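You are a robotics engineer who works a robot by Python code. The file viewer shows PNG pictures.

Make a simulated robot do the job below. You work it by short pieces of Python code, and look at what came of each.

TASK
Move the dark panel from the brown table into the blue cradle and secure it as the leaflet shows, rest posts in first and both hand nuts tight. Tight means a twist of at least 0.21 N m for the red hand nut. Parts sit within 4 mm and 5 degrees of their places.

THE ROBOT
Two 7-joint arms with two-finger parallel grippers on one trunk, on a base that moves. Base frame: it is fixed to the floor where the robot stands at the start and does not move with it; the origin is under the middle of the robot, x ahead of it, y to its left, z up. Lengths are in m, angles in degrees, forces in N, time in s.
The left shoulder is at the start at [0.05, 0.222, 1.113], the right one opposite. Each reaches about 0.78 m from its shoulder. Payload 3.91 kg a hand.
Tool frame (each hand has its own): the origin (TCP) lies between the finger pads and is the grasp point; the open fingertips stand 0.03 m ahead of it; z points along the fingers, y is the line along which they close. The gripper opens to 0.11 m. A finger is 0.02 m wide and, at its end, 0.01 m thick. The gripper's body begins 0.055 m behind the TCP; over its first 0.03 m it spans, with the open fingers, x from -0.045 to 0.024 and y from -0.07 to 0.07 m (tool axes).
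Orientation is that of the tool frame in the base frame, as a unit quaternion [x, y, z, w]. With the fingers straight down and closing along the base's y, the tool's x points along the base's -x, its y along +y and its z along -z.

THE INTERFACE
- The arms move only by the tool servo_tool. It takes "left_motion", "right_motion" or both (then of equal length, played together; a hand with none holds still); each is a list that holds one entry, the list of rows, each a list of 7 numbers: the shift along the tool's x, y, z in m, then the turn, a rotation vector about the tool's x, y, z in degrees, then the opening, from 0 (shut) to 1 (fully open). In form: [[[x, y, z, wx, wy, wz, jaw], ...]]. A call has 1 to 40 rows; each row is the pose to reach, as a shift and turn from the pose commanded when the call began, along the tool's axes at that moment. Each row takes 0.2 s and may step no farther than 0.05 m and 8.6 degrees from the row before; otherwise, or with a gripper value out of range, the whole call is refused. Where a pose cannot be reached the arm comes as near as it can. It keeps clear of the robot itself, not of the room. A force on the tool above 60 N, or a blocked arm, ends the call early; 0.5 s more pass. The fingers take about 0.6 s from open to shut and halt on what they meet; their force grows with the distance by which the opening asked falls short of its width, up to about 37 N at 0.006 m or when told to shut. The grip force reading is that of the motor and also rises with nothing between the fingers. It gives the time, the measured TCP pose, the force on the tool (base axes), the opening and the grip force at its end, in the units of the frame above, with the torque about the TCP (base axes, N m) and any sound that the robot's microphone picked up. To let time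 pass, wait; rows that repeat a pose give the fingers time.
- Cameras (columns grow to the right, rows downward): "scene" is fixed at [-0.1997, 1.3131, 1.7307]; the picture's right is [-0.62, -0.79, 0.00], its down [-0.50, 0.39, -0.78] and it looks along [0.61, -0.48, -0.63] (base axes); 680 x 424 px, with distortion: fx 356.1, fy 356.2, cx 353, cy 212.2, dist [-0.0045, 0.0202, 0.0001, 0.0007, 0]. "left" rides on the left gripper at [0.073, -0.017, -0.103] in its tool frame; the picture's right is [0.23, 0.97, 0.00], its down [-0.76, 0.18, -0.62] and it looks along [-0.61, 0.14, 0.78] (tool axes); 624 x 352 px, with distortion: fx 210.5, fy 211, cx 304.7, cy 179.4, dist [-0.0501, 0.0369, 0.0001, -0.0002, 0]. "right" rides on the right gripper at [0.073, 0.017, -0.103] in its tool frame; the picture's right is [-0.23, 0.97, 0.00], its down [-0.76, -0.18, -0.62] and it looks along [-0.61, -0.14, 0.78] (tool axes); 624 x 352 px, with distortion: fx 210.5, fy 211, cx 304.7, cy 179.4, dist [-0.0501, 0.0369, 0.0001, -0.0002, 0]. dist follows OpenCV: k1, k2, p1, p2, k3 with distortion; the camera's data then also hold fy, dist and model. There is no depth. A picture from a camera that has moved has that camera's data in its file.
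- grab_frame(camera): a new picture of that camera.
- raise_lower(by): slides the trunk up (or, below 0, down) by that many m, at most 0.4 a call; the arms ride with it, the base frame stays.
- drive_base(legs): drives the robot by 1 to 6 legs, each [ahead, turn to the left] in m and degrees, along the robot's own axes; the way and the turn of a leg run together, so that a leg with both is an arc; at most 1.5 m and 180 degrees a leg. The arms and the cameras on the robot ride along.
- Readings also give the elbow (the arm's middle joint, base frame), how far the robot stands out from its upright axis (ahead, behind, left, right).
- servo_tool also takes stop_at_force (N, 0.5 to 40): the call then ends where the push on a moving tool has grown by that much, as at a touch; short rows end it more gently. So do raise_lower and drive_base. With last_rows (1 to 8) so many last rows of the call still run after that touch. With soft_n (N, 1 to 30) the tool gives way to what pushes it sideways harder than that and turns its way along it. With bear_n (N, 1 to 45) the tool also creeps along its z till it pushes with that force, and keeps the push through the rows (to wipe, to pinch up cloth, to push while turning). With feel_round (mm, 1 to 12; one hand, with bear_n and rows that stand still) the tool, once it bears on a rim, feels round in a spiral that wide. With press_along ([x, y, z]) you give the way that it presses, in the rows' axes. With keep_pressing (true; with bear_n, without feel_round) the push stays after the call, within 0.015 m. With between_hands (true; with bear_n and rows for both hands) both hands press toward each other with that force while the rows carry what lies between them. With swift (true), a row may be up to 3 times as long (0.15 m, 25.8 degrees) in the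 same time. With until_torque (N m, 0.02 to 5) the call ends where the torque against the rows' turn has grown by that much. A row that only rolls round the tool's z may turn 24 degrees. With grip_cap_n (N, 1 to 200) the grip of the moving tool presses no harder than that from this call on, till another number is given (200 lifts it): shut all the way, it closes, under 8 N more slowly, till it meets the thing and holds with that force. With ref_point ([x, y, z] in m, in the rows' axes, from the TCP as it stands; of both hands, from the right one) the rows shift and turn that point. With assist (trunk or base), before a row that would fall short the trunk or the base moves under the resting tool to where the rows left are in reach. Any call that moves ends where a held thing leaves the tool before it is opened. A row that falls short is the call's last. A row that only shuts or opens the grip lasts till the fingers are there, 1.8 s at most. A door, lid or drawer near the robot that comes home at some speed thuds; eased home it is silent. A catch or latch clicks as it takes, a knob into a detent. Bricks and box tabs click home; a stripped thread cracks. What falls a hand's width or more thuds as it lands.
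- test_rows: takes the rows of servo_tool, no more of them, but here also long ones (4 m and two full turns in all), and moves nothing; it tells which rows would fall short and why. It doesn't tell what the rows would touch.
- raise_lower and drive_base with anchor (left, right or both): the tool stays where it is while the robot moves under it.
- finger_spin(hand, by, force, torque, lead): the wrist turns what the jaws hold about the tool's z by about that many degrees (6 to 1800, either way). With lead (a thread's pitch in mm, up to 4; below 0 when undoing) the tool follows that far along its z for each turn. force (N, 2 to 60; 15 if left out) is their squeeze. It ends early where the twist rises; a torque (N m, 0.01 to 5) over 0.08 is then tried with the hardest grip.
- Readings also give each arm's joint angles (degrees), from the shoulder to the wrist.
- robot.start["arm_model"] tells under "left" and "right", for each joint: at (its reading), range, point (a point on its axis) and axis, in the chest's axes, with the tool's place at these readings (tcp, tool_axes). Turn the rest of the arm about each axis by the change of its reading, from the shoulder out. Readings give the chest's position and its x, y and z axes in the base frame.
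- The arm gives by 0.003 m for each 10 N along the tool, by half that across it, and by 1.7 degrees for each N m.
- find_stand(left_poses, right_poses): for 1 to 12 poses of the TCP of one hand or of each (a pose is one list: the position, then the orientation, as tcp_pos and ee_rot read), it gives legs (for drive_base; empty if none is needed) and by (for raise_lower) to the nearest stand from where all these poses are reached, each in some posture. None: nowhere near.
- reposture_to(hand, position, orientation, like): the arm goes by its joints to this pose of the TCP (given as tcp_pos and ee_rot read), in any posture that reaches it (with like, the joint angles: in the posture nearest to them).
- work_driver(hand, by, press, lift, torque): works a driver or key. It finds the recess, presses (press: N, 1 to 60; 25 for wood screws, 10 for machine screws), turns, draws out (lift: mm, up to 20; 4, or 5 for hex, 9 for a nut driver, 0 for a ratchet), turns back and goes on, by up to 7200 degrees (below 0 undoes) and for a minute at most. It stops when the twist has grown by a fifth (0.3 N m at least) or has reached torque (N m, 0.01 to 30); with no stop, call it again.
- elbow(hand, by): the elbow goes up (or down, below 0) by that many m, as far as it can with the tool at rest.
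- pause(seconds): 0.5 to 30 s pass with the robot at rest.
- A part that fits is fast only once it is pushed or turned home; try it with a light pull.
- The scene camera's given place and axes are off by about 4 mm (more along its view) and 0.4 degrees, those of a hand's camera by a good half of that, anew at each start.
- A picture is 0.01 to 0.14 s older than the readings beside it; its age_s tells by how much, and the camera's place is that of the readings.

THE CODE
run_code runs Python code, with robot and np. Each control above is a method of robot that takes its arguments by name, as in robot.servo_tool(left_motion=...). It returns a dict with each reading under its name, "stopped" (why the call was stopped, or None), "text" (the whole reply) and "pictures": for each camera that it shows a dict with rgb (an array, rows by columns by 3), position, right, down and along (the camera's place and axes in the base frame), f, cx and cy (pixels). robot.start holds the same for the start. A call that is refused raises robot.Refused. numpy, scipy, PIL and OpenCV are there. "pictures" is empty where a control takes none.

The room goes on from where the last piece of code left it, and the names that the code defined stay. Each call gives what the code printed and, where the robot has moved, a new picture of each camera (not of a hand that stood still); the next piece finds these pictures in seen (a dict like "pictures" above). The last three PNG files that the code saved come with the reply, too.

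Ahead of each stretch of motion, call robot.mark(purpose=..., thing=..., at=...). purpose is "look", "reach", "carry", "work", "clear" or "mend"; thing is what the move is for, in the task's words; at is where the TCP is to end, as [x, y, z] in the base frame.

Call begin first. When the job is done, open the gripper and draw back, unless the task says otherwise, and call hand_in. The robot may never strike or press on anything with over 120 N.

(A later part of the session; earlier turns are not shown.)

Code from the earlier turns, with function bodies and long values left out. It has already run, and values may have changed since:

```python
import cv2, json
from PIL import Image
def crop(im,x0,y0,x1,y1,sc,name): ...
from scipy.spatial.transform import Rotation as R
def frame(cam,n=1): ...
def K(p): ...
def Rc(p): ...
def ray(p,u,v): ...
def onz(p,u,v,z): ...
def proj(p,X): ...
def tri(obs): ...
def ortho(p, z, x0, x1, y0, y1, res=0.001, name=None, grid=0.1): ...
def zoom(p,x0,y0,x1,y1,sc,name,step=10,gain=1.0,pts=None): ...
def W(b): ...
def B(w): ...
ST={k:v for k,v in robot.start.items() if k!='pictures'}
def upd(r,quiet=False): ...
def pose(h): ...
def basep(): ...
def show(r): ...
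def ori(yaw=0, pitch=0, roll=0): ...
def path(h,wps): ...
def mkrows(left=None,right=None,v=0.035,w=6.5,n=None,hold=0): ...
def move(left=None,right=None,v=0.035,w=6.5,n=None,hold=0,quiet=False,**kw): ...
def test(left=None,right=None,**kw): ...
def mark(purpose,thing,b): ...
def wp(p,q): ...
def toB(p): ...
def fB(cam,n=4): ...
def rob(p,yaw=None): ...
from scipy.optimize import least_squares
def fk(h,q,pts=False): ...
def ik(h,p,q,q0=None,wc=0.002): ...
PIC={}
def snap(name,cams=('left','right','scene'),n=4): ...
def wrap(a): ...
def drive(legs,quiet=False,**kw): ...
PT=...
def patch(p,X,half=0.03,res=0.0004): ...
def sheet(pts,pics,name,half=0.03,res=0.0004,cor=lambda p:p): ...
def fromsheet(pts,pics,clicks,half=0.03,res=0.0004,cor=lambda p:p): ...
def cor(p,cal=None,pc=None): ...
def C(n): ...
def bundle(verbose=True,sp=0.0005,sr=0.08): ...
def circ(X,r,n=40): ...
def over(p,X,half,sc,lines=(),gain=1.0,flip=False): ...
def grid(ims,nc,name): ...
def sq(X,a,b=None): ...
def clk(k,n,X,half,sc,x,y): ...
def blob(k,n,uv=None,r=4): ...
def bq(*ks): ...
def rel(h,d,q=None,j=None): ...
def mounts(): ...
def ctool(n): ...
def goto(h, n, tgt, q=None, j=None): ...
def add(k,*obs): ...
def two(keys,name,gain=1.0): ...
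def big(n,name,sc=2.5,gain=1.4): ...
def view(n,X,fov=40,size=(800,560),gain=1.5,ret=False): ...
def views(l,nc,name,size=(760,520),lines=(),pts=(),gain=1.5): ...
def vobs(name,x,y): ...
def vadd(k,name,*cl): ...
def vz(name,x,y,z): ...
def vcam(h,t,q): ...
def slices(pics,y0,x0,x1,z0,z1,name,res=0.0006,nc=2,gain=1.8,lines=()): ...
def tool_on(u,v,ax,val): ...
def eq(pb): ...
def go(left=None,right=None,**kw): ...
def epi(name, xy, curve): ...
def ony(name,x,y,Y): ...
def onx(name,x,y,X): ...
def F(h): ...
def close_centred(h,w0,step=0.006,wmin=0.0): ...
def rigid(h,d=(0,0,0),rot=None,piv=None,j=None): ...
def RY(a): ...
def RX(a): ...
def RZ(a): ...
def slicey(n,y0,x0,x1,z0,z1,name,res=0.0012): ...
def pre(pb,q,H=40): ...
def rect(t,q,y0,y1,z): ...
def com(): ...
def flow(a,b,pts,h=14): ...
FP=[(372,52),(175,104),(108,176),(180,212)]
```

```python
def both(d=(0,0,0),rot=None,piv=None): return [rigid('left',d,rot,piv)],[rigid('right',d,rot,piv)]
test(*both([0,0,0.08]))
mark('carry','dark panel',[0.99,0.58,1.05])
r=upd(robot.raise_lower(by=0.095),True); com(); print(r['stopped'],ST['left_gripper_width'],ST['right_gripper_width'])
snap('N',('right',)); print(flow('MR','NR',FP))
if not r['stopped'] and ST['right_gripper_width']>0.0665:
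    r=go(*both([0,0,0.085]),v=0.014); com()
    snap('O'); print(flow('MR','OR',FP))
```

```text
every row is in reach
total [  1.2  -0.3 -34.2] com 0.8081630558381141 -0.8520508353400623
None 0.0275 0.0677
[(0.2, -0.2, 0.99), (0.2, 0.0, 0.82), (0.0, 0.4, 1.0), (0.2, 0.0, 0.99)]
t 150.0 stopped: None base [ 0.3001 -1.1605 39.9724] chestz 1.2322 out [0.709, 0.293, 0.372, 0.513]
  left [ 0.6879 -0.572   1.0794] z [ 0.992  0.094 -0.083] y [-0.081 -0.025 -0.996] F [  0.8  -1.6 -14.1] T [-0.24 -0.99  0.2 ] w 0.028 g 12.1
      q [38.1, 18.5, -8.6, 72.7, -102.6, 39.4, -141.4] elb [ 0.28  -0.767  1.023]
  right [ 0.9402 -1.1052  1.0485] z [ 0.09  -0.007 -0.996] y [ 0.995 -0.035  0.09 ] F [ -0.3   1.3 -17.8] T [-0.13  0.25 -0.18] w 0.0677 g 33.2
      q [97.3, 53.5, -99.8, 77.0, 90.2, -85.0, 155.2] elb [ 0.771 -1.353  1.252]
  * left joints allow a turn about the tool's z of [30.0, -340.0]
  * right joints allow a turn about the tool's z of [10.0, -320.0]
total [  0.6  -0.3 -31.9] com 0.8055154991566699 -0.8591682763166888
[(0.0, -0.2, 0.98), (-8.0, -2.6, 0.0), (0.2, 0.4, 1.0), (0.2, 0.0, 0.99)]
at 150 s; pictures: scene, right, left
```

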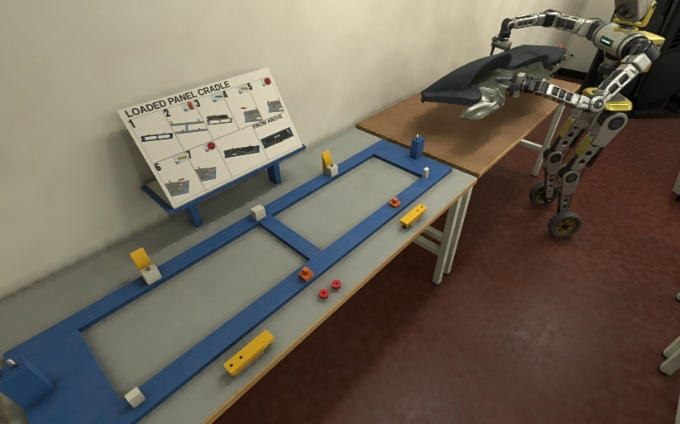

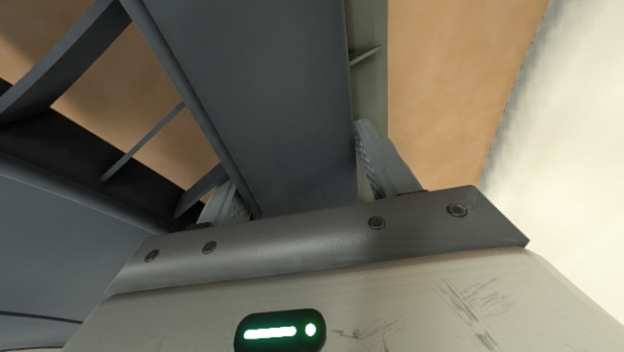

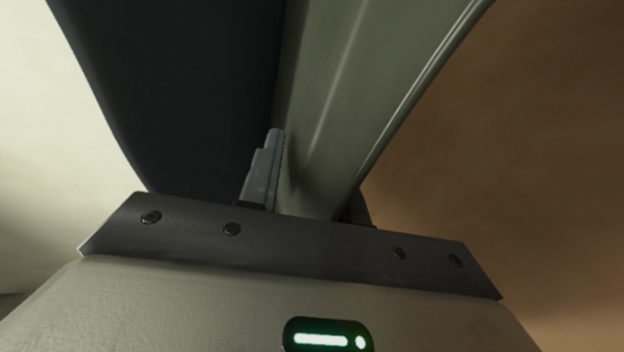

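```python
FP=[(372,52),(108,176),(180,212)]
r=drive([[0,91.2-basep()[2]]]); com()
snap('P'); print(flow('OR','PR',FP))
grid([PIC['OL']['rgb'],PIC['PL']['rgb']],2,'a.png')
```

```text
t 152.8 stopped: None base [ 0.2991 -1.1594 91.928 ] chestz 1.231 out [0.708, 0.293, 0.372, 0.513]
  left [ 0.0751 -0.493   1.0786] z [ 0.535  0.841 -0.083] y [-0.042 -0.072 -0.997] F [  2.2  -1.  -13.8] T [ 0.76 -0.81  0.04] w 0.0279 g 12.8
      q [37.9, 18.6, -8.8, 72.7, -102.2, 39.0, -142.3] elb [-0.025 -0.931  1.018]
  right [ 0.6486 -0.6201  1.049 ] z [ 0.064  0.067 -0.996] y [0.638 0.764 0.093] F [ -1.    1.4 -18.3] T [-0.31 -0.03 -0.42] w 0.0677 g 32.5
      q [97.2, 53.6, -99.7, 77.1, 89.9, -85.0, 155.3] elb [ 0.739 -0.906  1.255]
total [  1.2   0.4 -32.1] com 0.3770192573507924 -0.580726182151752
[(0.2, 0.0, 0.95), (-1.2, 1.0, 0.97), (0.4, -0.4, 0.84)]
at 153 s; pictures: scene, right, left, a.png
```

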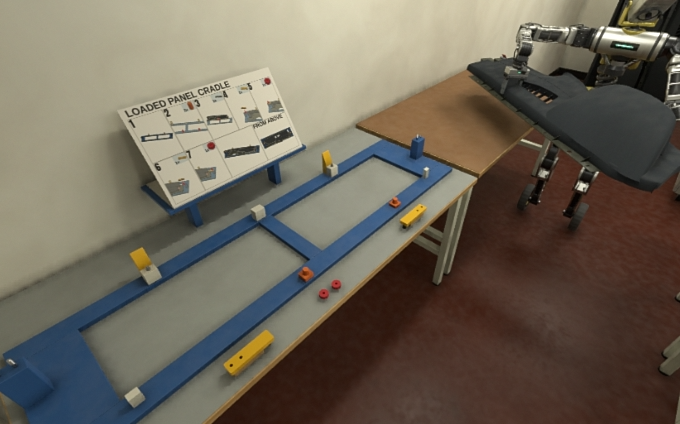

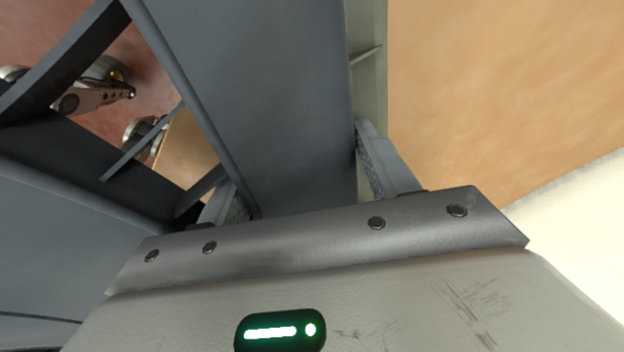

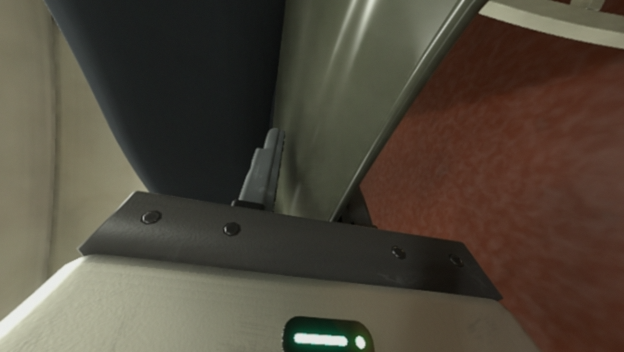

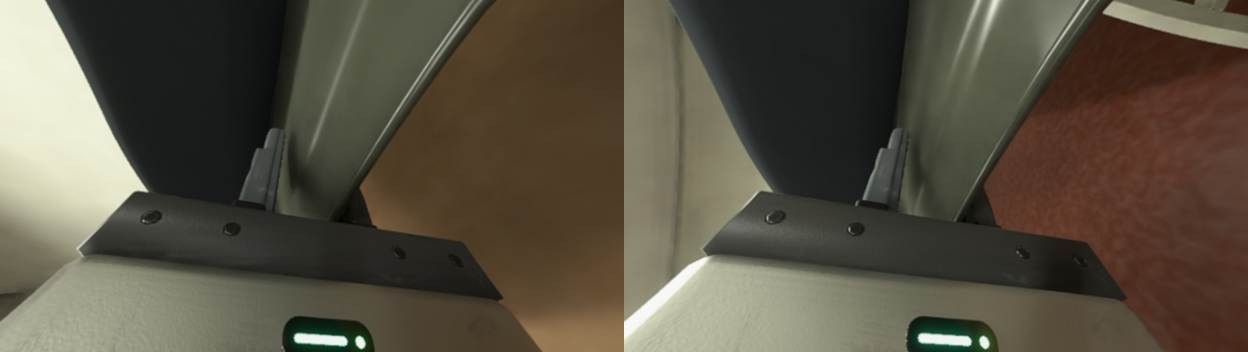

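```python
r=drive([[0.8,0],[0.8,0]]); com()
snap('Q',n=6); print(flow('OR','QR',FP))
grid([PIC['OL']['rgb'],PIC['QL']['rgb']],2,'a.png')
```

```text
t 160.3 stopped: stopped in leg 2: the robot was blocked (the scanner: something stands in the base's way); the commanded pose is now the measured one base [ 0.2802 -0.286  90.3908] chestz 1.2317 out [0.707, 0.293, 0.374, 0.512]
  left [0.0738 0.3858 1.0806] z [ 0.553  0.829 -0.082] y [-0.043 -0.069 -0.997] F [ -1.2  -1.1 -14.1] T [ 0.56 -0.65 -0.04] w 0.0273 g 10.4
      q [37.8, 18.8, -9.1, 73.5, -103.0, 38.7, -141.1] elb [-0.037 -0.052  1.021]
  right [0.645  0.2436 1.0498] z [ 0.062  0.054 -0.997] y [0.659 0.747 0.082] F [  2.2  -0.1 -18.9] T [-0.1  -0.03  0.03] w 0.0677 g 32.7
      q [97.2, 53.2, -99.6, 76.2, 90.4, -85.8, 154.6] elb [ 0.725 -0.046  1.253]
  * stops so far 1
  * stopped in leg 2 the robot was blocked (the scanner: something stands in the base's way); the commanded pose is now the measured one
total [  1.   -1.2 -33. ] com 0.3781797802946634 0.2903412225588361
[(0.2, 0.0, 0.93), (-0.2, 1.0, 0.99), (0.8, 0.2, 0.9)]
at 160 s; pictures: scene, right, left, a.png
```

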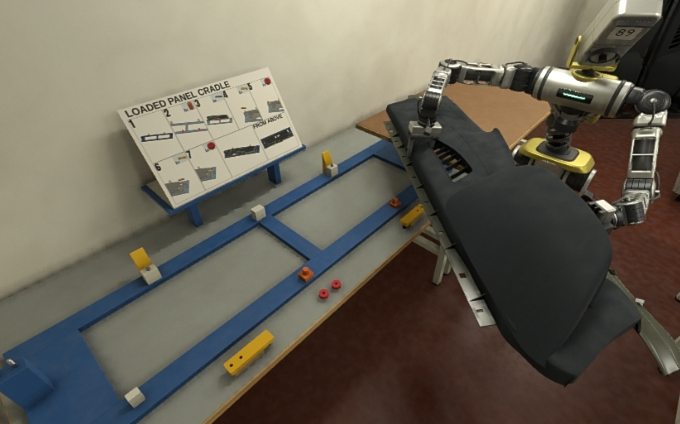

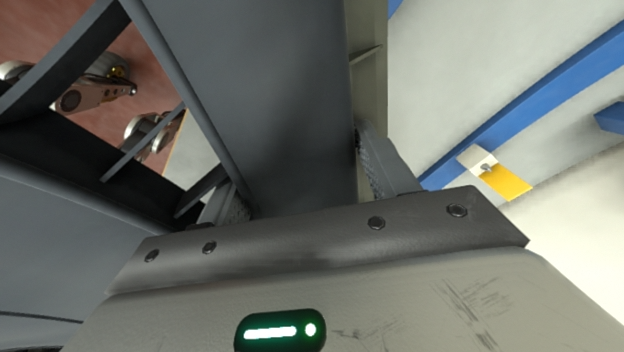

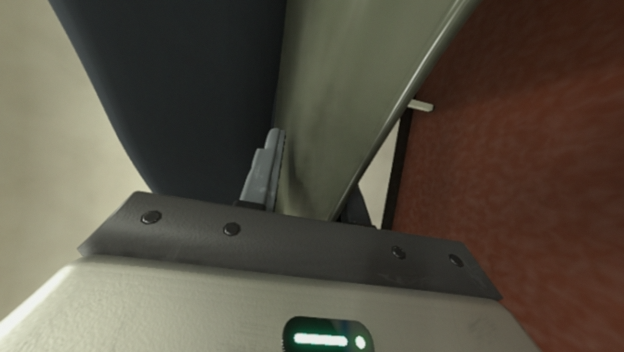

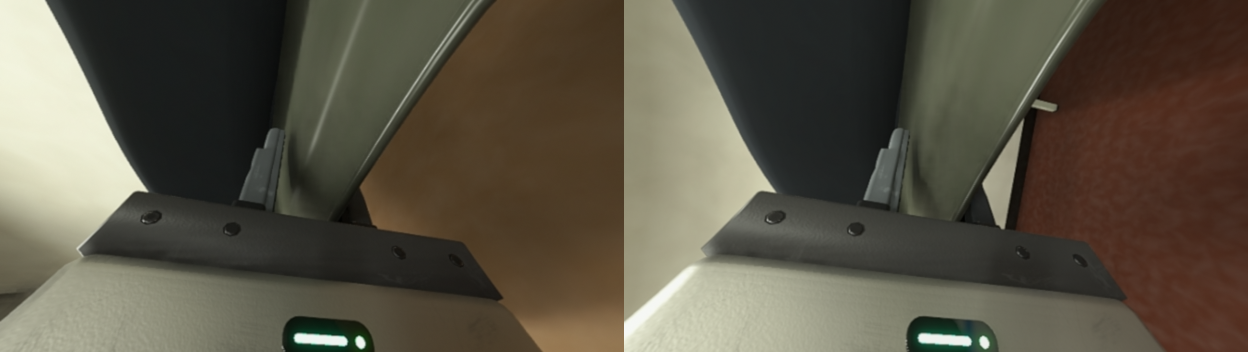

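```python
zf=0.8025
ims=[ortho(C(n),zf,0.96,1.04,-1.50,-0.90,0.0004,grid=0.02 if 0 else 0.05) for n in('sR','GR','HR','IR','JR')]+[ortho(C('sL'),zf,0.96,1.04,-0.90,-0.30,0.0004,grid=0.05)]
Image.fromarray(np.vstack([i[:200,:1500] for i in ims])).save('a.png')
zoom(PIC['QS'],430,250,510,335,12,'b.png',gain=1.3)
zoom(PIC['QS'],375,115,455,215,10,'c.png',gain=1.3)
```

```text
at 160 s; pictures: a.png, b.png, c.png
```

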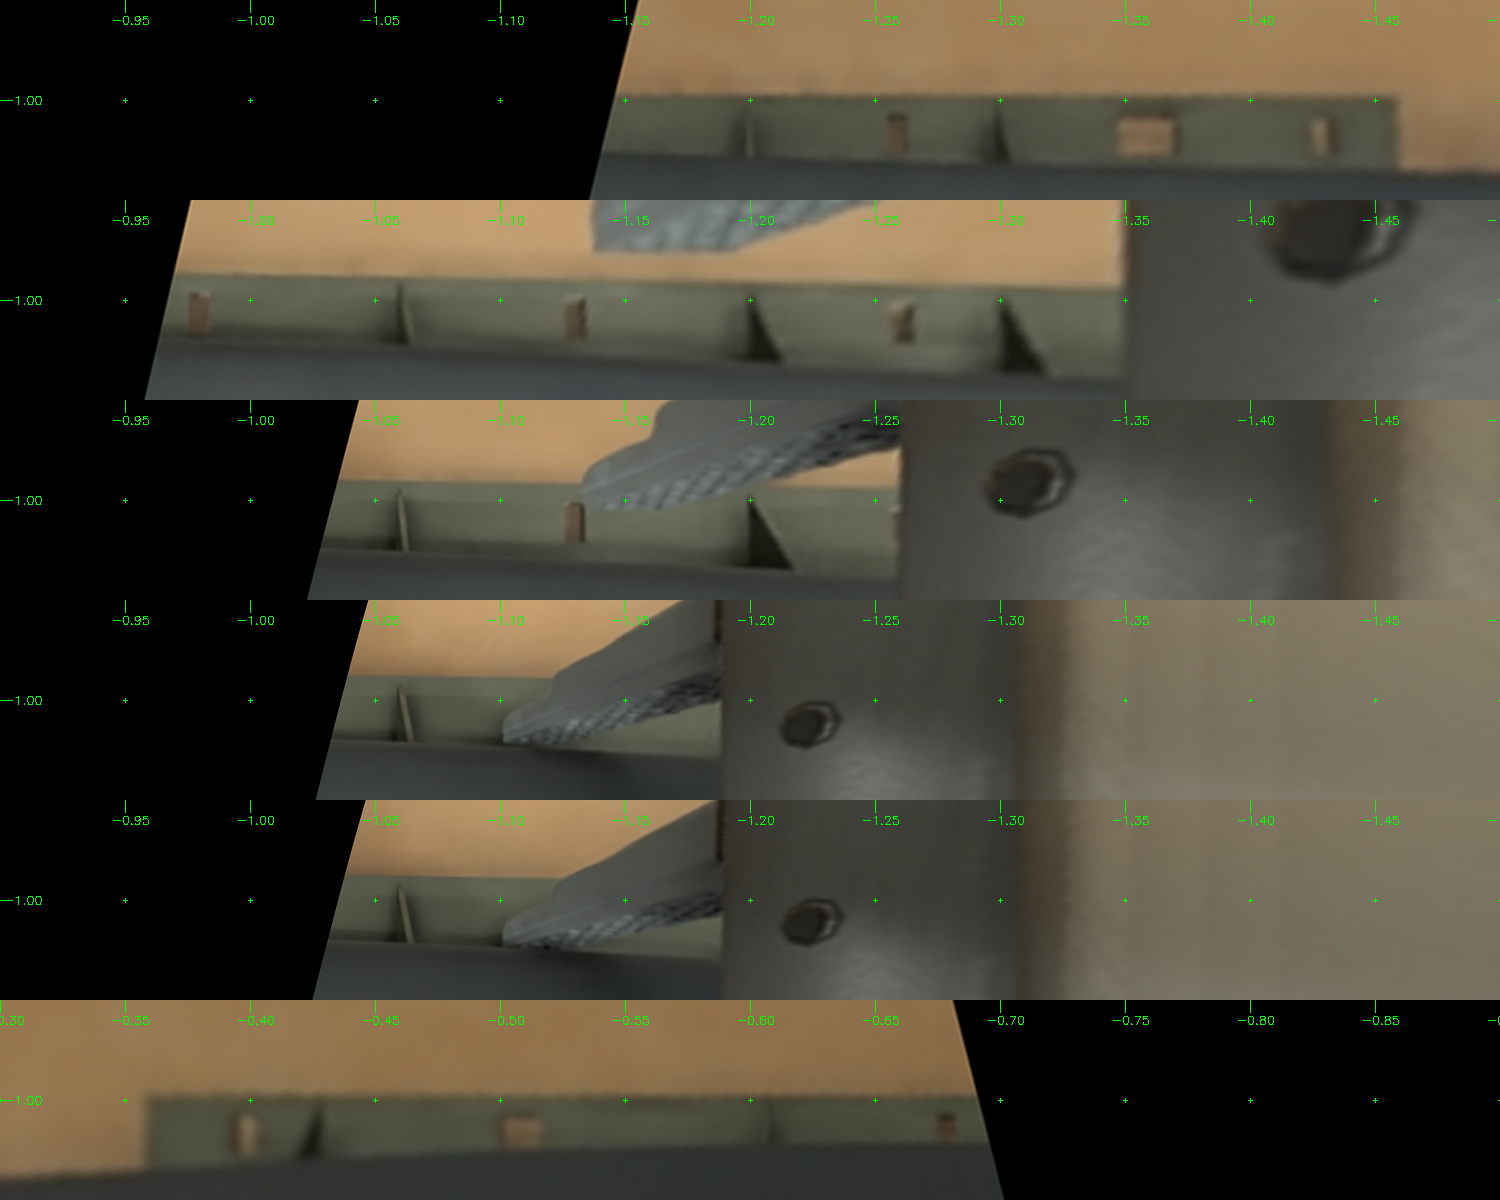

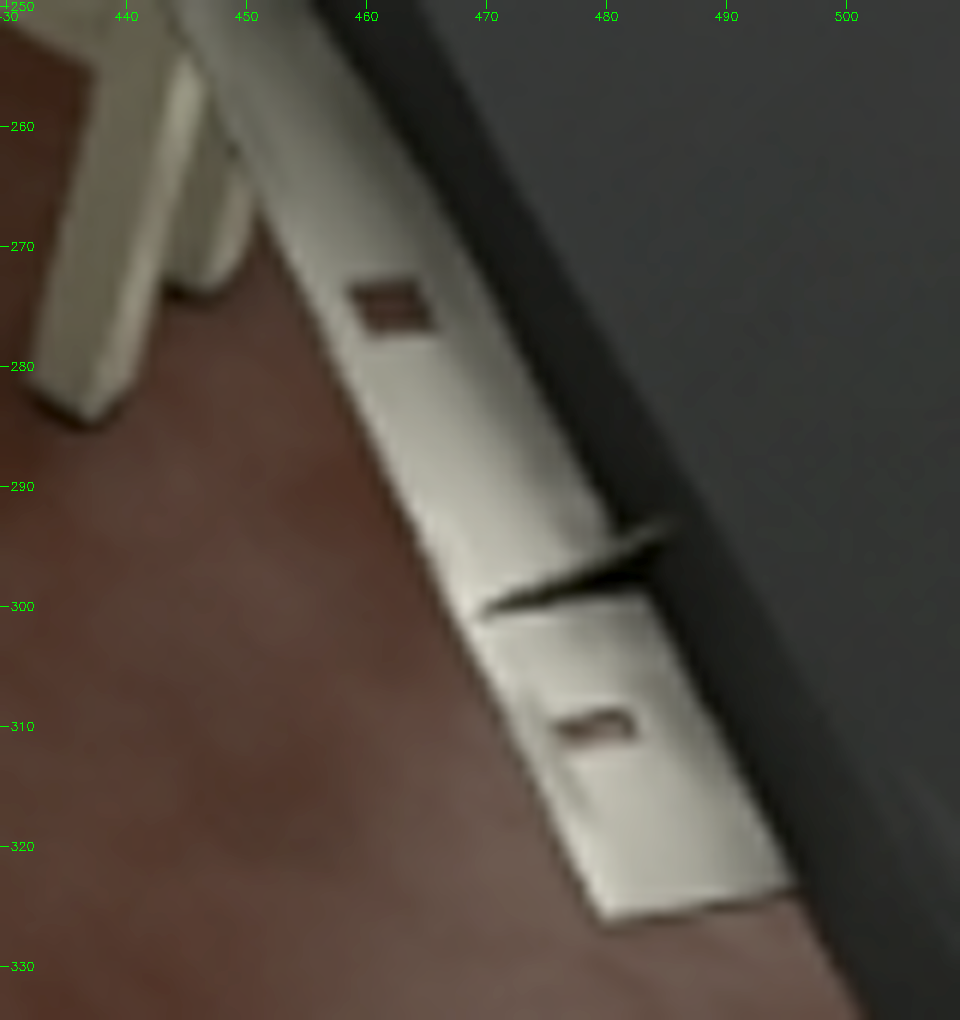

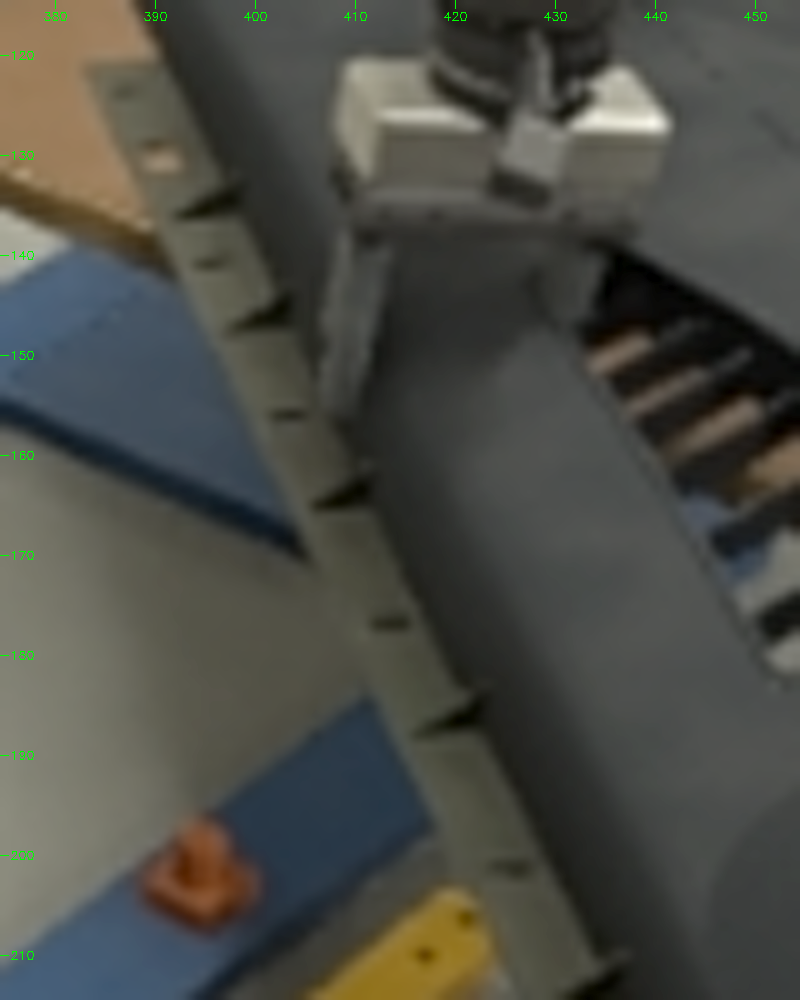

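```python
class T:
    def __init__(s,r,t): s.r=r; s.t=np.array(t,float)
    def __call__(s,p): return s.r.apply(np.array(p,float))+s.t
    def __mul__(s,o): return T(s.r*o.r,s(o.t))
    def inv(s): return T(s.r.inv(),-s.r.inv().apply(s.t))
def about(r,p0,p1): return T(r,np.array(p1)-r.apply(p0))
TJ=about(RZ(-0.93),[1.002,-1.0585,zf],[1.0093,-1.060,zf])
MP=dict(hL=[0.9865,-0.508,zf],hR=[0.9865,-1.358,zf],flL=[1.002,-0.358,zf],flR=[1.002,-1.4585,zf],s398=[0.9865,-0.398,zf],s828=[0.9865,-0.828,zf],s978=[0.9865,-0.978,zf],s1128=[0.9865,-1.128,zf],s1259=[0.9865,-1.2585,zf])
def htool(n):
    a,qa=ctool(n); b,qb=PIC[n]['tcp']; return T(R.concatenate([qa,qb]).mean(),(a+b)/2)
def camof(n):
    t=htool(n); p=dict(vcam(PIC[n]['cam'],t.t,t.r)); p['rgb']=PIC[n]['rgb']; return p
MP['gR']=TJ.inv()(htool('JR')([0,-0.0353,-0.02])); MP['gL']=TJ.inv()(htool('JL')([0,PIC['JL']['w']/2,-0.046]))
X1,e1=tri([(C('HR'),172,117),(camof('JR'),103,173.5)]); X2,e2=tri([(C('HR'),210.5,151),(camof('JR'),173.5,214)]); print(X1,e1,X2,e2)
MP['v1']=TJ.inv()(onz(camof('JR'),103,173.5,X1[2])); MP['v2']=TJ.inv()(onz(camof('JR'),173.5,214,X2[2])); MP['gus']=TJ.inv()(onz(camof('JR'),388,48.5,zf))
print(MP['gR'],MP['gL'],MP['gus'])
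a=[zoom(PIC[n],*bx,8,None,gain=2) for bx in((345,25,405,85),(85,150,145,210),(155,175,215,235)) for n in('JR','QR')]
grid([a[i] for i in(0,2,4,1,3,5)],3,'a.png')
```

```text
[ 0.8574 -1.0631  0.8743] [array([-0.13, -0.12]), array([0.26, 0.16])] [ 0.868  -1.0963  0.8719] [array([0.26, 0.14]), array([-0.41, -0.16])]
[ 0.8992 -1.1019  0.8673] [ 0.6226 -0.5818  0.8685] [ 0.998  -1.0583  0.8025]
at 160 s; pictures: a.png
```

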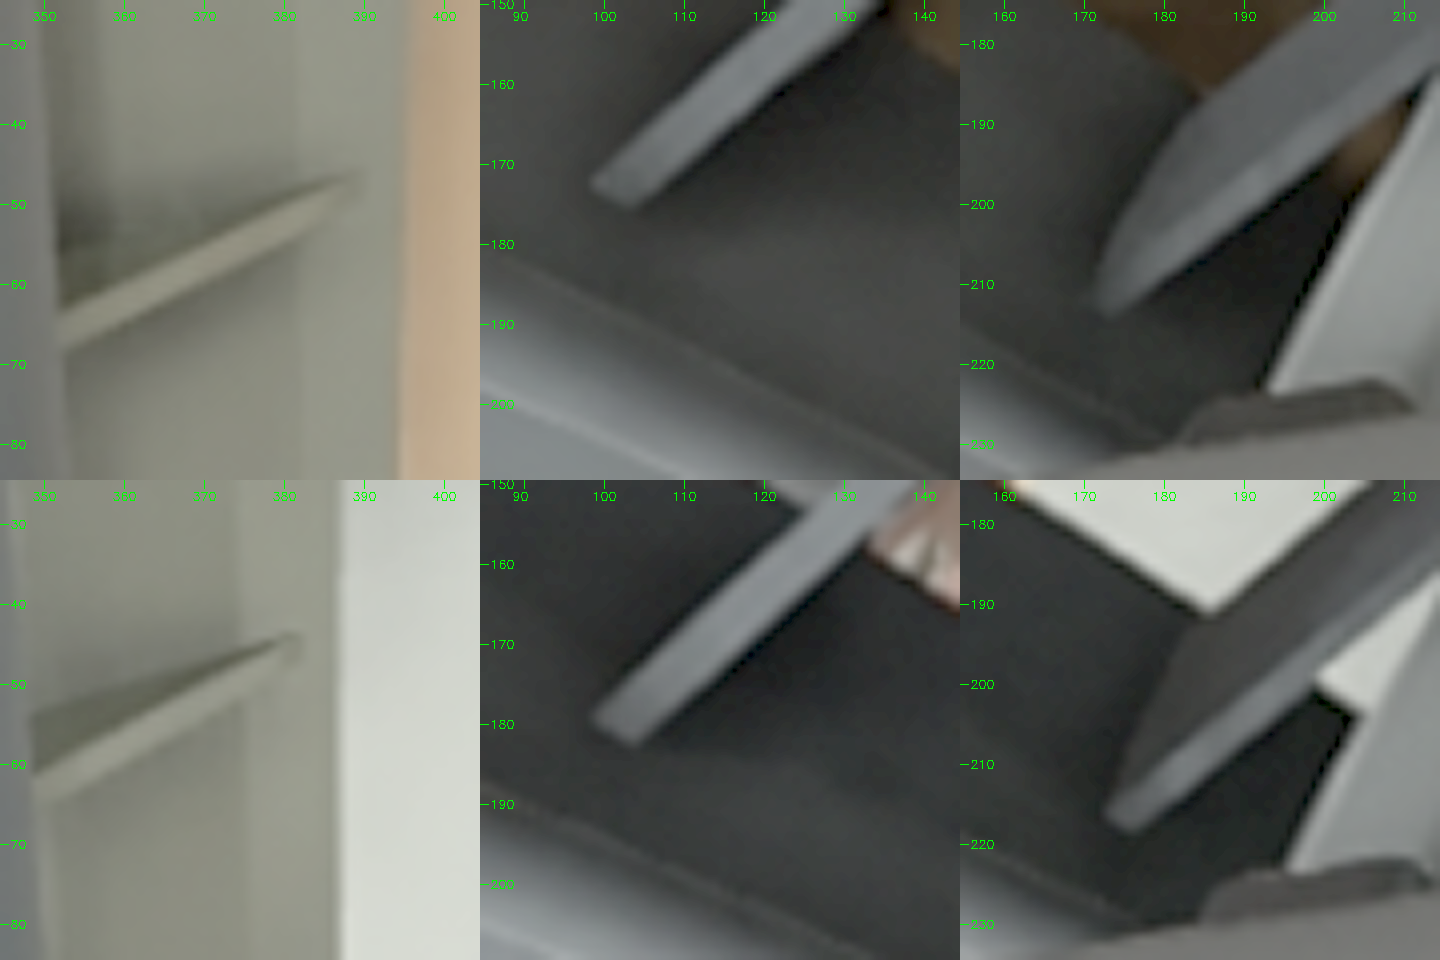

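```python
pj=camof('JR')
MP['v1']=TJ.inv()(onz(pj,101,174.2,0.8745)); MP['v2']=TJ.inv()(onz(pj,173.8,214.5,0.872)); MP['gus']=TJ.inv()(onz(pj,389.5,46.5,zf))
RF=dict(v1=(101.2,181.2),v2=(175.8,218.8),gus=(382.2,44))
def fitpanel(key,T0,sf={},rf=None,prior=None,verbose=True,extra=None):
    tl,tr=htool(key+'L'),htool(key+'R'); pr=camof(key+'R'); S=C('0S'); c0=np.array([0.8,-0.9,0.85])
    def mk(x): return about(R.from_rotvec(x[3:]),T0(c0),T0(c0)+x[:3])*T0
    def f(x,rep=False):
        P=mk(x); res={}
        for k,uv in sf.items(): res['s_'+k]=(proj(S,P(MP[k]))[0]-uv)/0.4
        for k,uv in (rf or {}).items(): res['r_'+k]=(proj(pr,P(MP[k]))[0]-uv)/1.5
        res['gR']=(tr.inv()(P(MP['gR']))-[0,-PIC[key+'R']['w']/2,-0.02])/[0.002,0.002,0.002]
        res['gL']=(tl.inv()(P(MP['gL']))-[0,PIC[key+'L']['w']/2,-0.046])/[0.003,0.001,0.002]
        if extra: res.update(extra(P))
        if rep: print({k:v.round(1).tolist() for k,v in res.items()})
        return np.concatenate(list(res.values()))
    s=least_squares(f,np.zeros(6),x_scale=0.001); P=mk(s.x)
    if verbose: f(s.x,True); print('rot zyx',P.r.as_euler('ZYX',degrees=True).round(2),'hL',P(MP['hL']),'hR',P(MP['hR']))
    return P
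T0=htool('QR')*htool('JR').inv()*TJ
PQh=fitpanel('Q',T0,{},RF)
PQ=fitpanel('Q',T0,dict(hL=(462.1,275),hR=(390.5,130.3),flL=(479.6,326.7),flR=(382.7,120.8),s398=(479.2,310),s828=(425.5,201.2),s978=(413.5,176.8),s1128=(403.3,156),s1259=(395.2,140.8)),RF)
mark('carry','dark panel',[0.99,0.58,1.05])
r=drive([[0,110-basep()[2]],[0.30,-20],[0.42,0]]); com()
snap('R',n=6); print(flow('QR','RR',FP))
```

```text
{'r_v1': [-0.3, -0.0], 'r_v2': [0.3, -0.1], 'r_gus': [0.0, 0.0], 'gR': [-0.4, 0.0, 0.1], 'gL': [0.2, 0.0, 0.0]}
rot zyx [49.27 -0.72  0.66] hL [0.2293 0.671  1.0095] hR [0.8734 0.1165 0.9996]
{'s_hL': [-0.9, 0.7], 's_hR': [-0.1, 0.1], 's_flL': [0.7, -2.2], 's_flR': [-0.5, 0.3], 's_s398': [-0.3, 1.1], 's_s828': [0.2, 1.4], 's_s978': [-0.3, 0.4], 's_s1128': [-0.3, 0.6], 's_s1259': [1.0, 0.0], 'r_v1': [-0.7, 0.4], 'r_v2': [0.2, 0.4], 'r_gus': [0.5, 0.0], 'gR': [-0.4, 0.1, -0.2], 'gL': [0.2, 0.3, -0.1]}
rot zyx [49.31 -0.8   0.61] hL [0.2291 0.6708 1.0096] hR [0.8737 0.1168 1.0006]
t 165.7 stopped: None base [ 0.2344  0.4363 89.2039] chestz 1.2314 out [0.707, 0.293, 0.372, 0.511]
  left [0.0428 1.1139 1.0789] z [ 0.574  0.816 -0.068] y [-0.035 -0.059 -0.998] F [ -0.2  -0.2 -14. ] T [ 0.38 -0.44 -0.02] w 0.0264 g 7.3
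      q [37.5, 18.5, -8.9, 72.9, -101.3, 38.2, -143.1] elb [-0.077  0.677  1.016]
  right [0.6099 0.9572 1.049 ] z [ 0.071  0.054 -0.996] y [0.674 0.733 0.088] F [  0.5  -0.7 -19.4] T [ 0.13 -0.3   0.01] w 0.0676 g 33.5
      q [97.1, 53.2, -99.6, 76.3, 90.1, -85.9, 154.7] elb [0.685 0.668 1.25 ]
  * stops so far 1
total [  0.3  -0.9 -33.4] com 0.34960351863331024 1.008352701592239
[(1.8, -1.4, 0.86), (4.4, -4.0, 0.98), (2.2, -1.8, 0.94)]
at 166 s; pictures: scene, right, left
```

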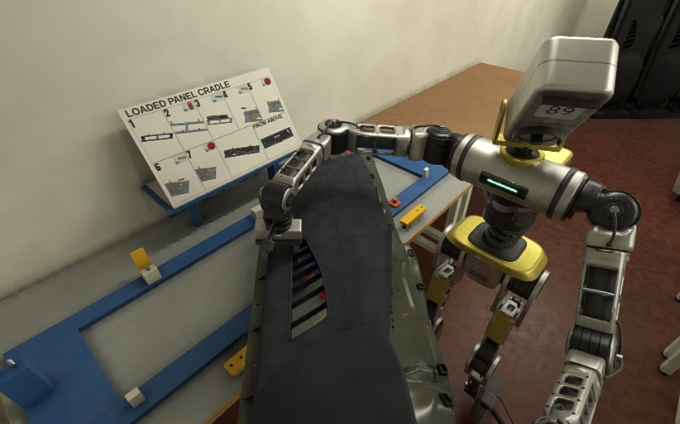

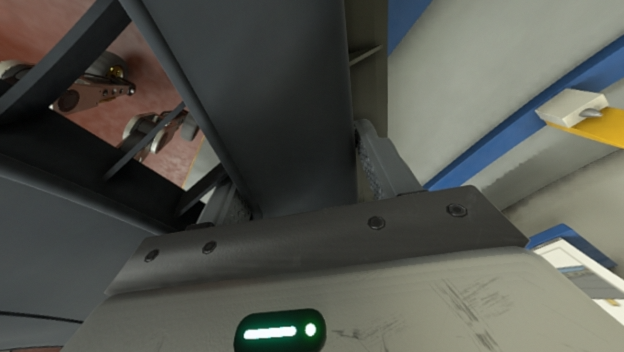

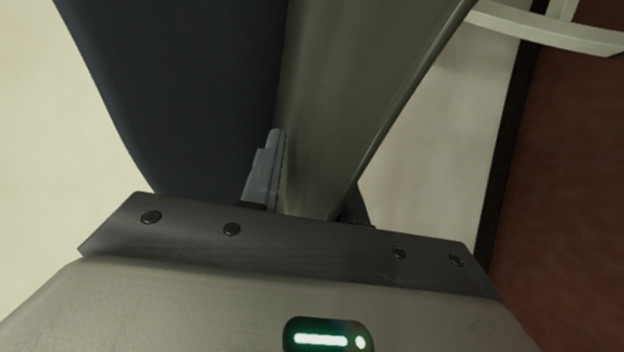

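```python
def track(key,ref='QR',base=None):
    base=base or RF; out={}
    def g(n):
        a=cv2.cvtColor(PIC[n]['rgb'],cv2.COLOR_RGB2GRAY).astype(np.float32); return np.log(a+8)
    A,Bb=g(ref),g(key+'R')
    for k,(c,hw,hh) in dict(v1=((107,175),13,13),v2=((180,213),10,10),gus=((365,53),16,12)).items():
        u,v=c; m=12
        def prep(x):
            x=cv2.resize(x,None,fx=5,fy=5,interpolation=cv2.INTER_CUBIC)
            if k=='gus': x=np.hypot(cv2.Sobel(x,5,1,0,ksize=5),cv2.Sobel(x,5,0,1,ksize=5)); x=np.minimum(x,np.percentile(x,85))
            return x
        if k=='gus': hw=28
        res=cv2.matchTemplate(prep(Bb[v-hh-m:v+hh+m,u-hw-m:u+hw+m]),prep(A[v-hh:v+hh,u-hw:u+hw]),cv2.TM_CCOEFF_NORMED); _,mx,_,loc=cv2.minMaxLoc(res)
        out[k]=(round(base[k][0]+loc[0]/5-m,1),round(base[k][1]+loc[1]/5-m,1)); print(k,out[k],round(mx,2),end='; ')
    print(); return out
PR=fitpanel('R',htool('RR')*htool('QR').inv()*PQ,{},track('R'))
for k,P in(('J',TJ),('Q',PQ),('R',PR)):
    t=htool(k+'R').inv()*P; print(k,t(MP['gR']),t(np.array(MP['gR'])+[0.07,0,-0.035]))
a=[zoom(PIC[n],*bx,8,None,gain=2) for bx in((335,25,395,85),(85,150,145,210),(155,175,215,235)) for n in('QR','RR')]
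grid([a[i] for i in(0,2,4,1,3,5)],3,'a.png')
OUT=np.array([[0.60,-0.25,0.8],[0.685,-0.2,0.81],[0.89,-0.2,0.82],[0.935,-0.23,0.82],[1.002,-0.358,0.8],[1.002,-1.4585,0.8],[0.955,-1.555,0.82],[0.828,-1.676,0.81],[0.61,-1.69,0.80],[0.575,-1.1,0.8]])
o=PR(OUT); print(o, np.linalg.norm(o[:,:2]-basep()[:2],axis=1))
```

```text
v1 (105.2, 177.6) 0.95; v2 (178.0, 216.8) 0.94; gus (382.2, 44.0) 0.64; 
{'r_v1': [-0.5, 0.7], 'r_v2': [0.4, -0.5], 'r_gus': [-0.0, -0.2], 'gR': [-0.4, 0.4, 0.9], 'gL': [0.1, 0.1, 0.3]}
rot zyx [47.82 -0.77  0.7 ] hL [0.2057 1.3958 1.0076] hR [0.8356 0.8252 0.9973]
J [ 0.     -0.0353 -0.02  ] [0.0003 0.0344 0.0156]
Q [-0.0008 -0.0336 -0.0205] [0.0008 0.0339 0.0192]
R [-0.0008 -0.0331 -0.0182] [0.0007 0.0342 0.0219]
[[-0.245   1.2827  1.0031]
 [-0.225   1.3791  1.0149]
 [-0.0873  1.5308  1.0276]
 [-0.0349  1.544   1.0278]
 [ 0.1049  1.5081  1.0072]
 [ 0.9205  0.7692  0.9937]
 [ 0.9604  0.6693  1.0119]
 [ 0.9648  0.4941  0.9988]
 [ 0.8288  0.3234  0.9857]
 [ 0.3681  0.6936  0.9924]] [0.9728 1.0488 1.1408 1.14   1.0796 0.7626 0.7625 0.7327 0.6051 0.2899]
at 166 s; pictures: a.png
```

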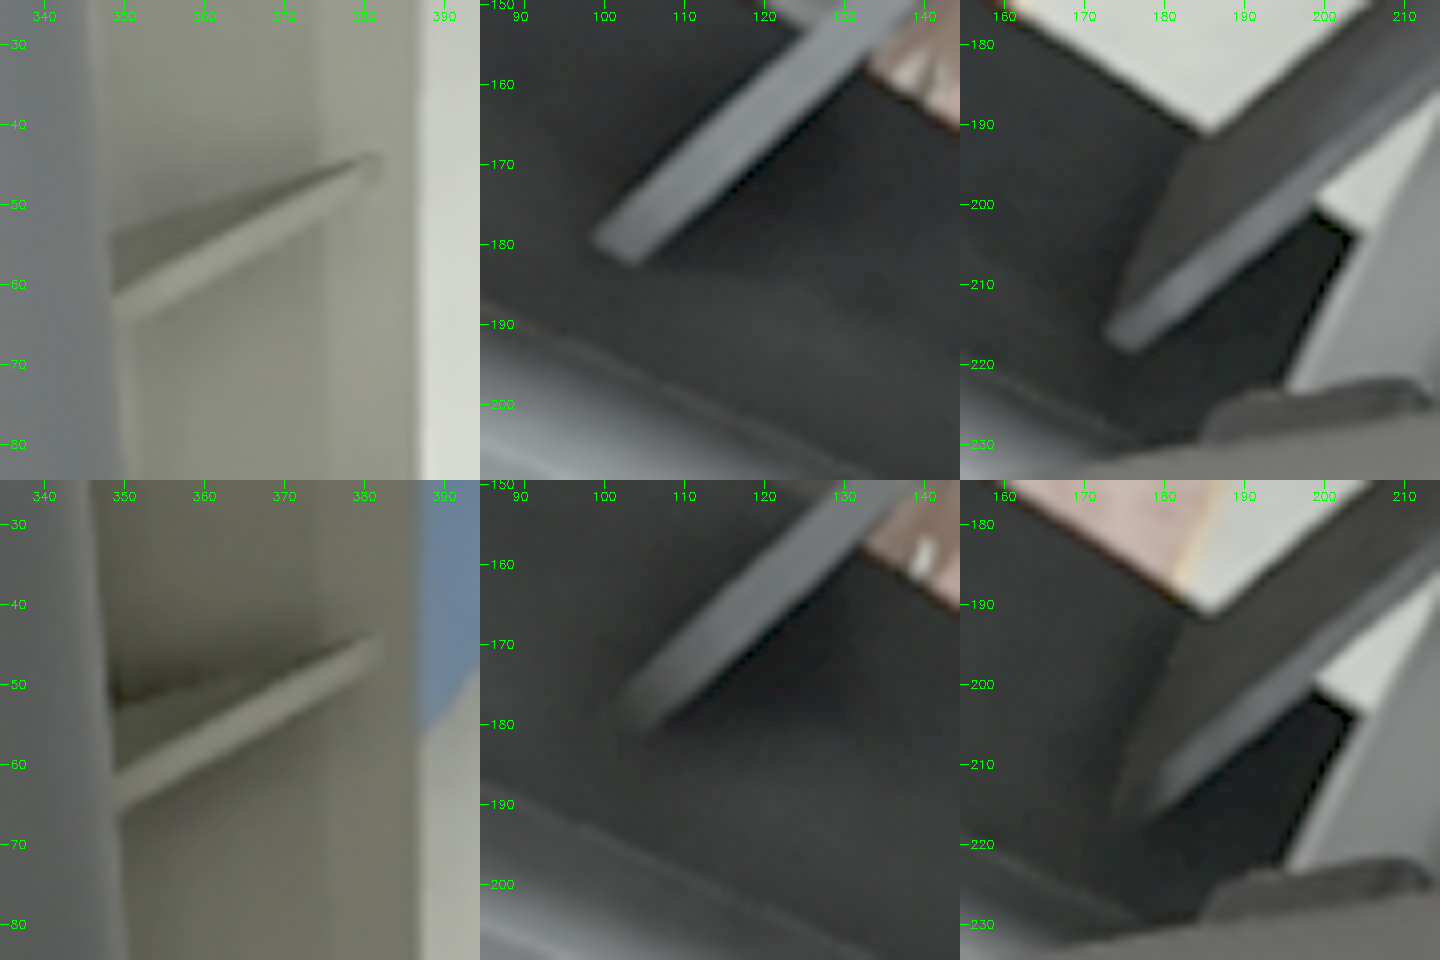

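```python
PR=fitpanel('R',PR,{},RF)
yaw=PR.r.as_euler('ZYX',degrees=True)[0]
r=drive([[0,-yaw]]); com()
snap('S',n=6); PS=fitpanel('S',htool('SR')*htool('RR').inv()*PR,{},RF)
PIN=dict(hL=np.array([1.0428,1.1775,0.848]),hR=np.array([1.041,0.328,0.848]))
d=(PIN['hL']+PIN['hR'])/2-PS([0.9865,-0.933,zf]); print(d,RZ(-basep()[2]).apply(d))
views([('QR',PT['pinR'],16),('RR',PT['pinL'],14)],2,'a.png',pts=['pinR','pinRb','pinL','pinLb','gR_tl','gR_tr','gL_tr'],gain=1.1)
```

```text
{'r_v1': [-0.4, -0.1], 'r_v2': [0.4, -0.2], 'r_gus': [0.1, 0.2], 'gR': [-0.4, 0.1, 0.1], 'gL': [0.1, -0.0, -0.1]}
rot zyx [47.83 -0.81  0.56] hL [0.2052 1.3953 1.0079] hR [0.8353 0.8248 0.9996]
t 168.7 stopped: None base [ 0.2359  0.4367 41.3737] chestz 1.2312 out [0.707, 0.293, 0.369, 0.511]
  left [0.6086 1.0311 1.076 ] z [ 0.991  0.121 -0.051] y [-0.049 -0.018 -0.999] F [ -0.5   0.8 -15.1] T [-0.02 -0.61 -0.03] w 0.0252 g 7.3
      q [36.9, 18.1, -8.2, 72.5, -99.3, 37.8, -145.5] elb [0.202 0.823 1.017]
  right [0.876  0.5065 1.0493] z [ 0.089 -0.02  -0.996] y [ 0.996 -0.006  0.089] F [  0.2  -1.1 -19.1] T [-0.05 -0.26 -0.03] w 0.0677 g 33.2
      q [97.0, 53.1, -99.4, 76.2, 89.8, -86.0, 154.7] elb [0.713 0.258 1.253]
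  * stops so far 1
total [ -0.2  -0.3 -34.2] com 0.7325787074903143 0.7408016314429942
{'r_v1': [-0.4, -0.1], 'r_v2': [0.4, -0.2], 'r_gus': [0.0, 0.1], 'gR': [-0.4, 0.1, 0.1], 'gL': [0.0, -0.0, -0.1]}
rot zyx [ 0.15 -1.07  0.22] hL [0.9266 1.1    1.0048] hR [0.929  0.2501 1.0016]
[ 0.1141  0.0777 -0.1552] [ 0.137  -0.0171 -0.1552]
at 170 s; pictures: scene, right, left, a.png
```

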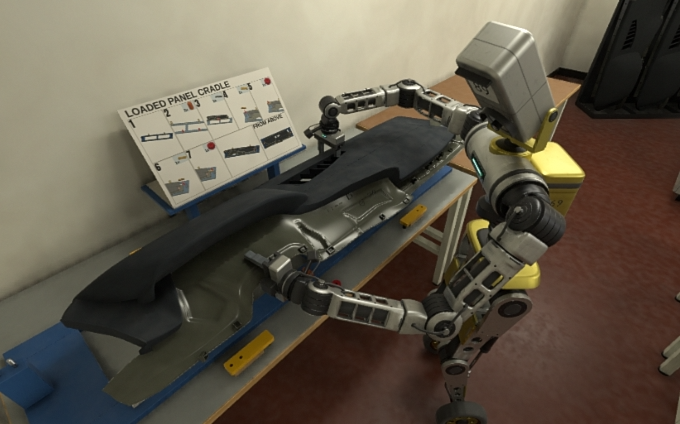

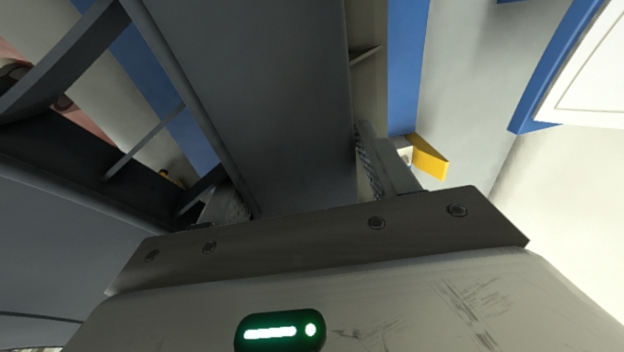

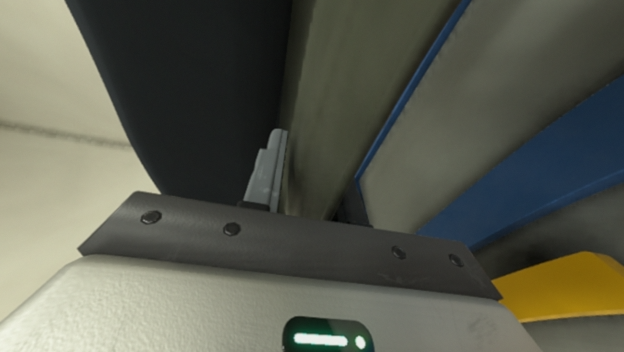

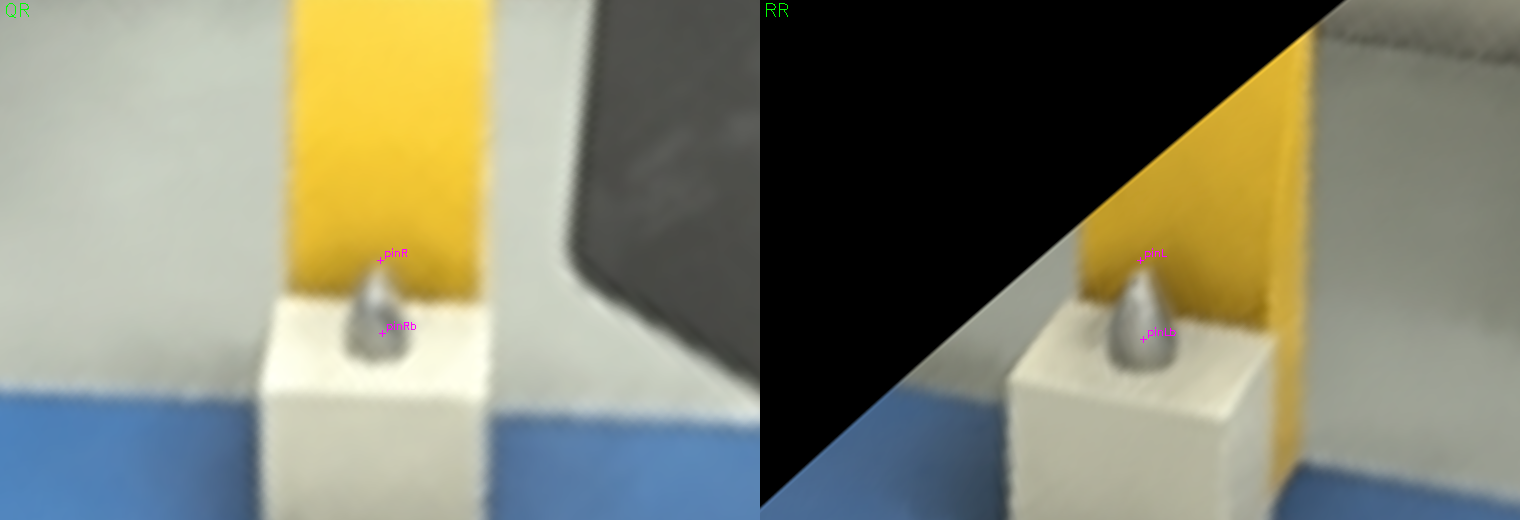

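```python
vadd('pinR','a.png',(378,265)); vadd('pinRb','a.png',(378,345)); vadd('pinL','a.png',(1144,268)); vadd('pinLb','a.png',(1143,350))
bq('pinL','pinR','pinLb','pinRb')
PIN=dict(hL=np.r_[(PT['pinL']+PT['pinLb'])[:2]/2,0.85],hR=np.r_[(PT['pinR']+PT['pinRb'])[:2]/2,0.85]); print(PIN)
print('shelf',tri([(C('SR'),508,128),(C('kL'),155,86)]))
def target(pitch,dz,dx=0,dy=0):
    dd=PIN['hL']-PIN['hR']; yaw=-np.degrees(np.arctan2(dd[0],dd[1]))
    return about(RZ(yaw)*RY(pitch),MP['hL'],PIN['hL']+[dx,dy,dz])
def rigidT(D):
    return [[(D(pose(h)[0]),D.r*pose(h)[1])] for h in('left','right')]
r=drive([[0.10,0]],True)
snap('T',('left','right'),2); PTt=fitpanel('T',htool('TR')*htool('SR').inv()*PS,{},RF)
D=target(-2,0.15,-0.002)*PTt.inv()
if not r['stopped']:
    r=go(*rigidT(D),v=0.01,quiet=True)
    snap('U',n=6); PU=fitpanel('U',D*PTt,{},RF); com()
```

```text
pinR [1.0401 0.3283 0.8639] [(-1.78, -1.38), (0.23, -0.11), (0.28, 0.42), (1.24, 0.05), (-0.22, -0.18), (0.24, 0.29)]
pinRb [1.0393 0.3282 0.8469] [(0.13, -0.18), (0.6, -0.26), (-0.05, -0.07), (0.27, -0.11), (0.74, 0.69)]
pinL [1.0432 1.1777 0.8651] [(-0.35, -0.31), (0.15, 0.06), (1.42, -0.07)]
pinLb [1.0431 1.1773 0.8478] [(-0.14, -0.42), (0.12, 0.22), (1.36, 0.34)]
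  big P_olFR qL [-0.15 -0.84]
  big studR rL [-0.09  1.01]
  big gR_tr rL [ 0.25 -0.84]
  big pinR nL [0.99 0.13]
cost 69.33197175826648 finger [0.0099 0.0009 0.0299]
left [ 0.9 -0.4  1.5] [ 0.1   0.29 -0.06] sd [0.3 0.5 0.7]
right [-0.3  0.7  1.4] [-0.05  0.05  0.15] sd [0.3 0.6 0.7]
pinL [1.0421 1.1774 0.8658] [1.9 1.3 1.6]
pinLb [1.0424 1.1773 0.8481] [1.9 1.3 1.6]
pinR [1.0409 0.3286 0.8636] [1.2 0.9 1.2]
pinRb [1.0396 0.3282 0.8463] [1.3 0.9 1.2]
{'hL': array([1.0423, 1.1773, 0.85  ]), 'hR': array([1.0403, 0.3284, 0.85  ])}
shelf (array([1.1005, 0.4241, 0.9562]), [array([ 1.72, -0.93]), array([-0.82, -0.56])])
drive stopped in leg 1: the robot was blocked (the scanner: something stands in the base's way); the commanded pose is now the measured one [ 0.2893  0.4817 41.3612] [0.1981, 0.5252, 51.5]
{'r_v1': [-0.3, -0.4], 'r_v2': [0.2, -0.1], 'r_gus': [0.1, 0.4], 'gR': [-0.3, 0.2, -0.2], 'gL': [0.3, -0.1, -0.2]}
rot zyx [ 0.43 -1.32 -0.63] hL [0.9778 1.1459 0.9973] hR [0.9839 0.2959 1.0067]
at 174 s; pictures: scene, right, left
```

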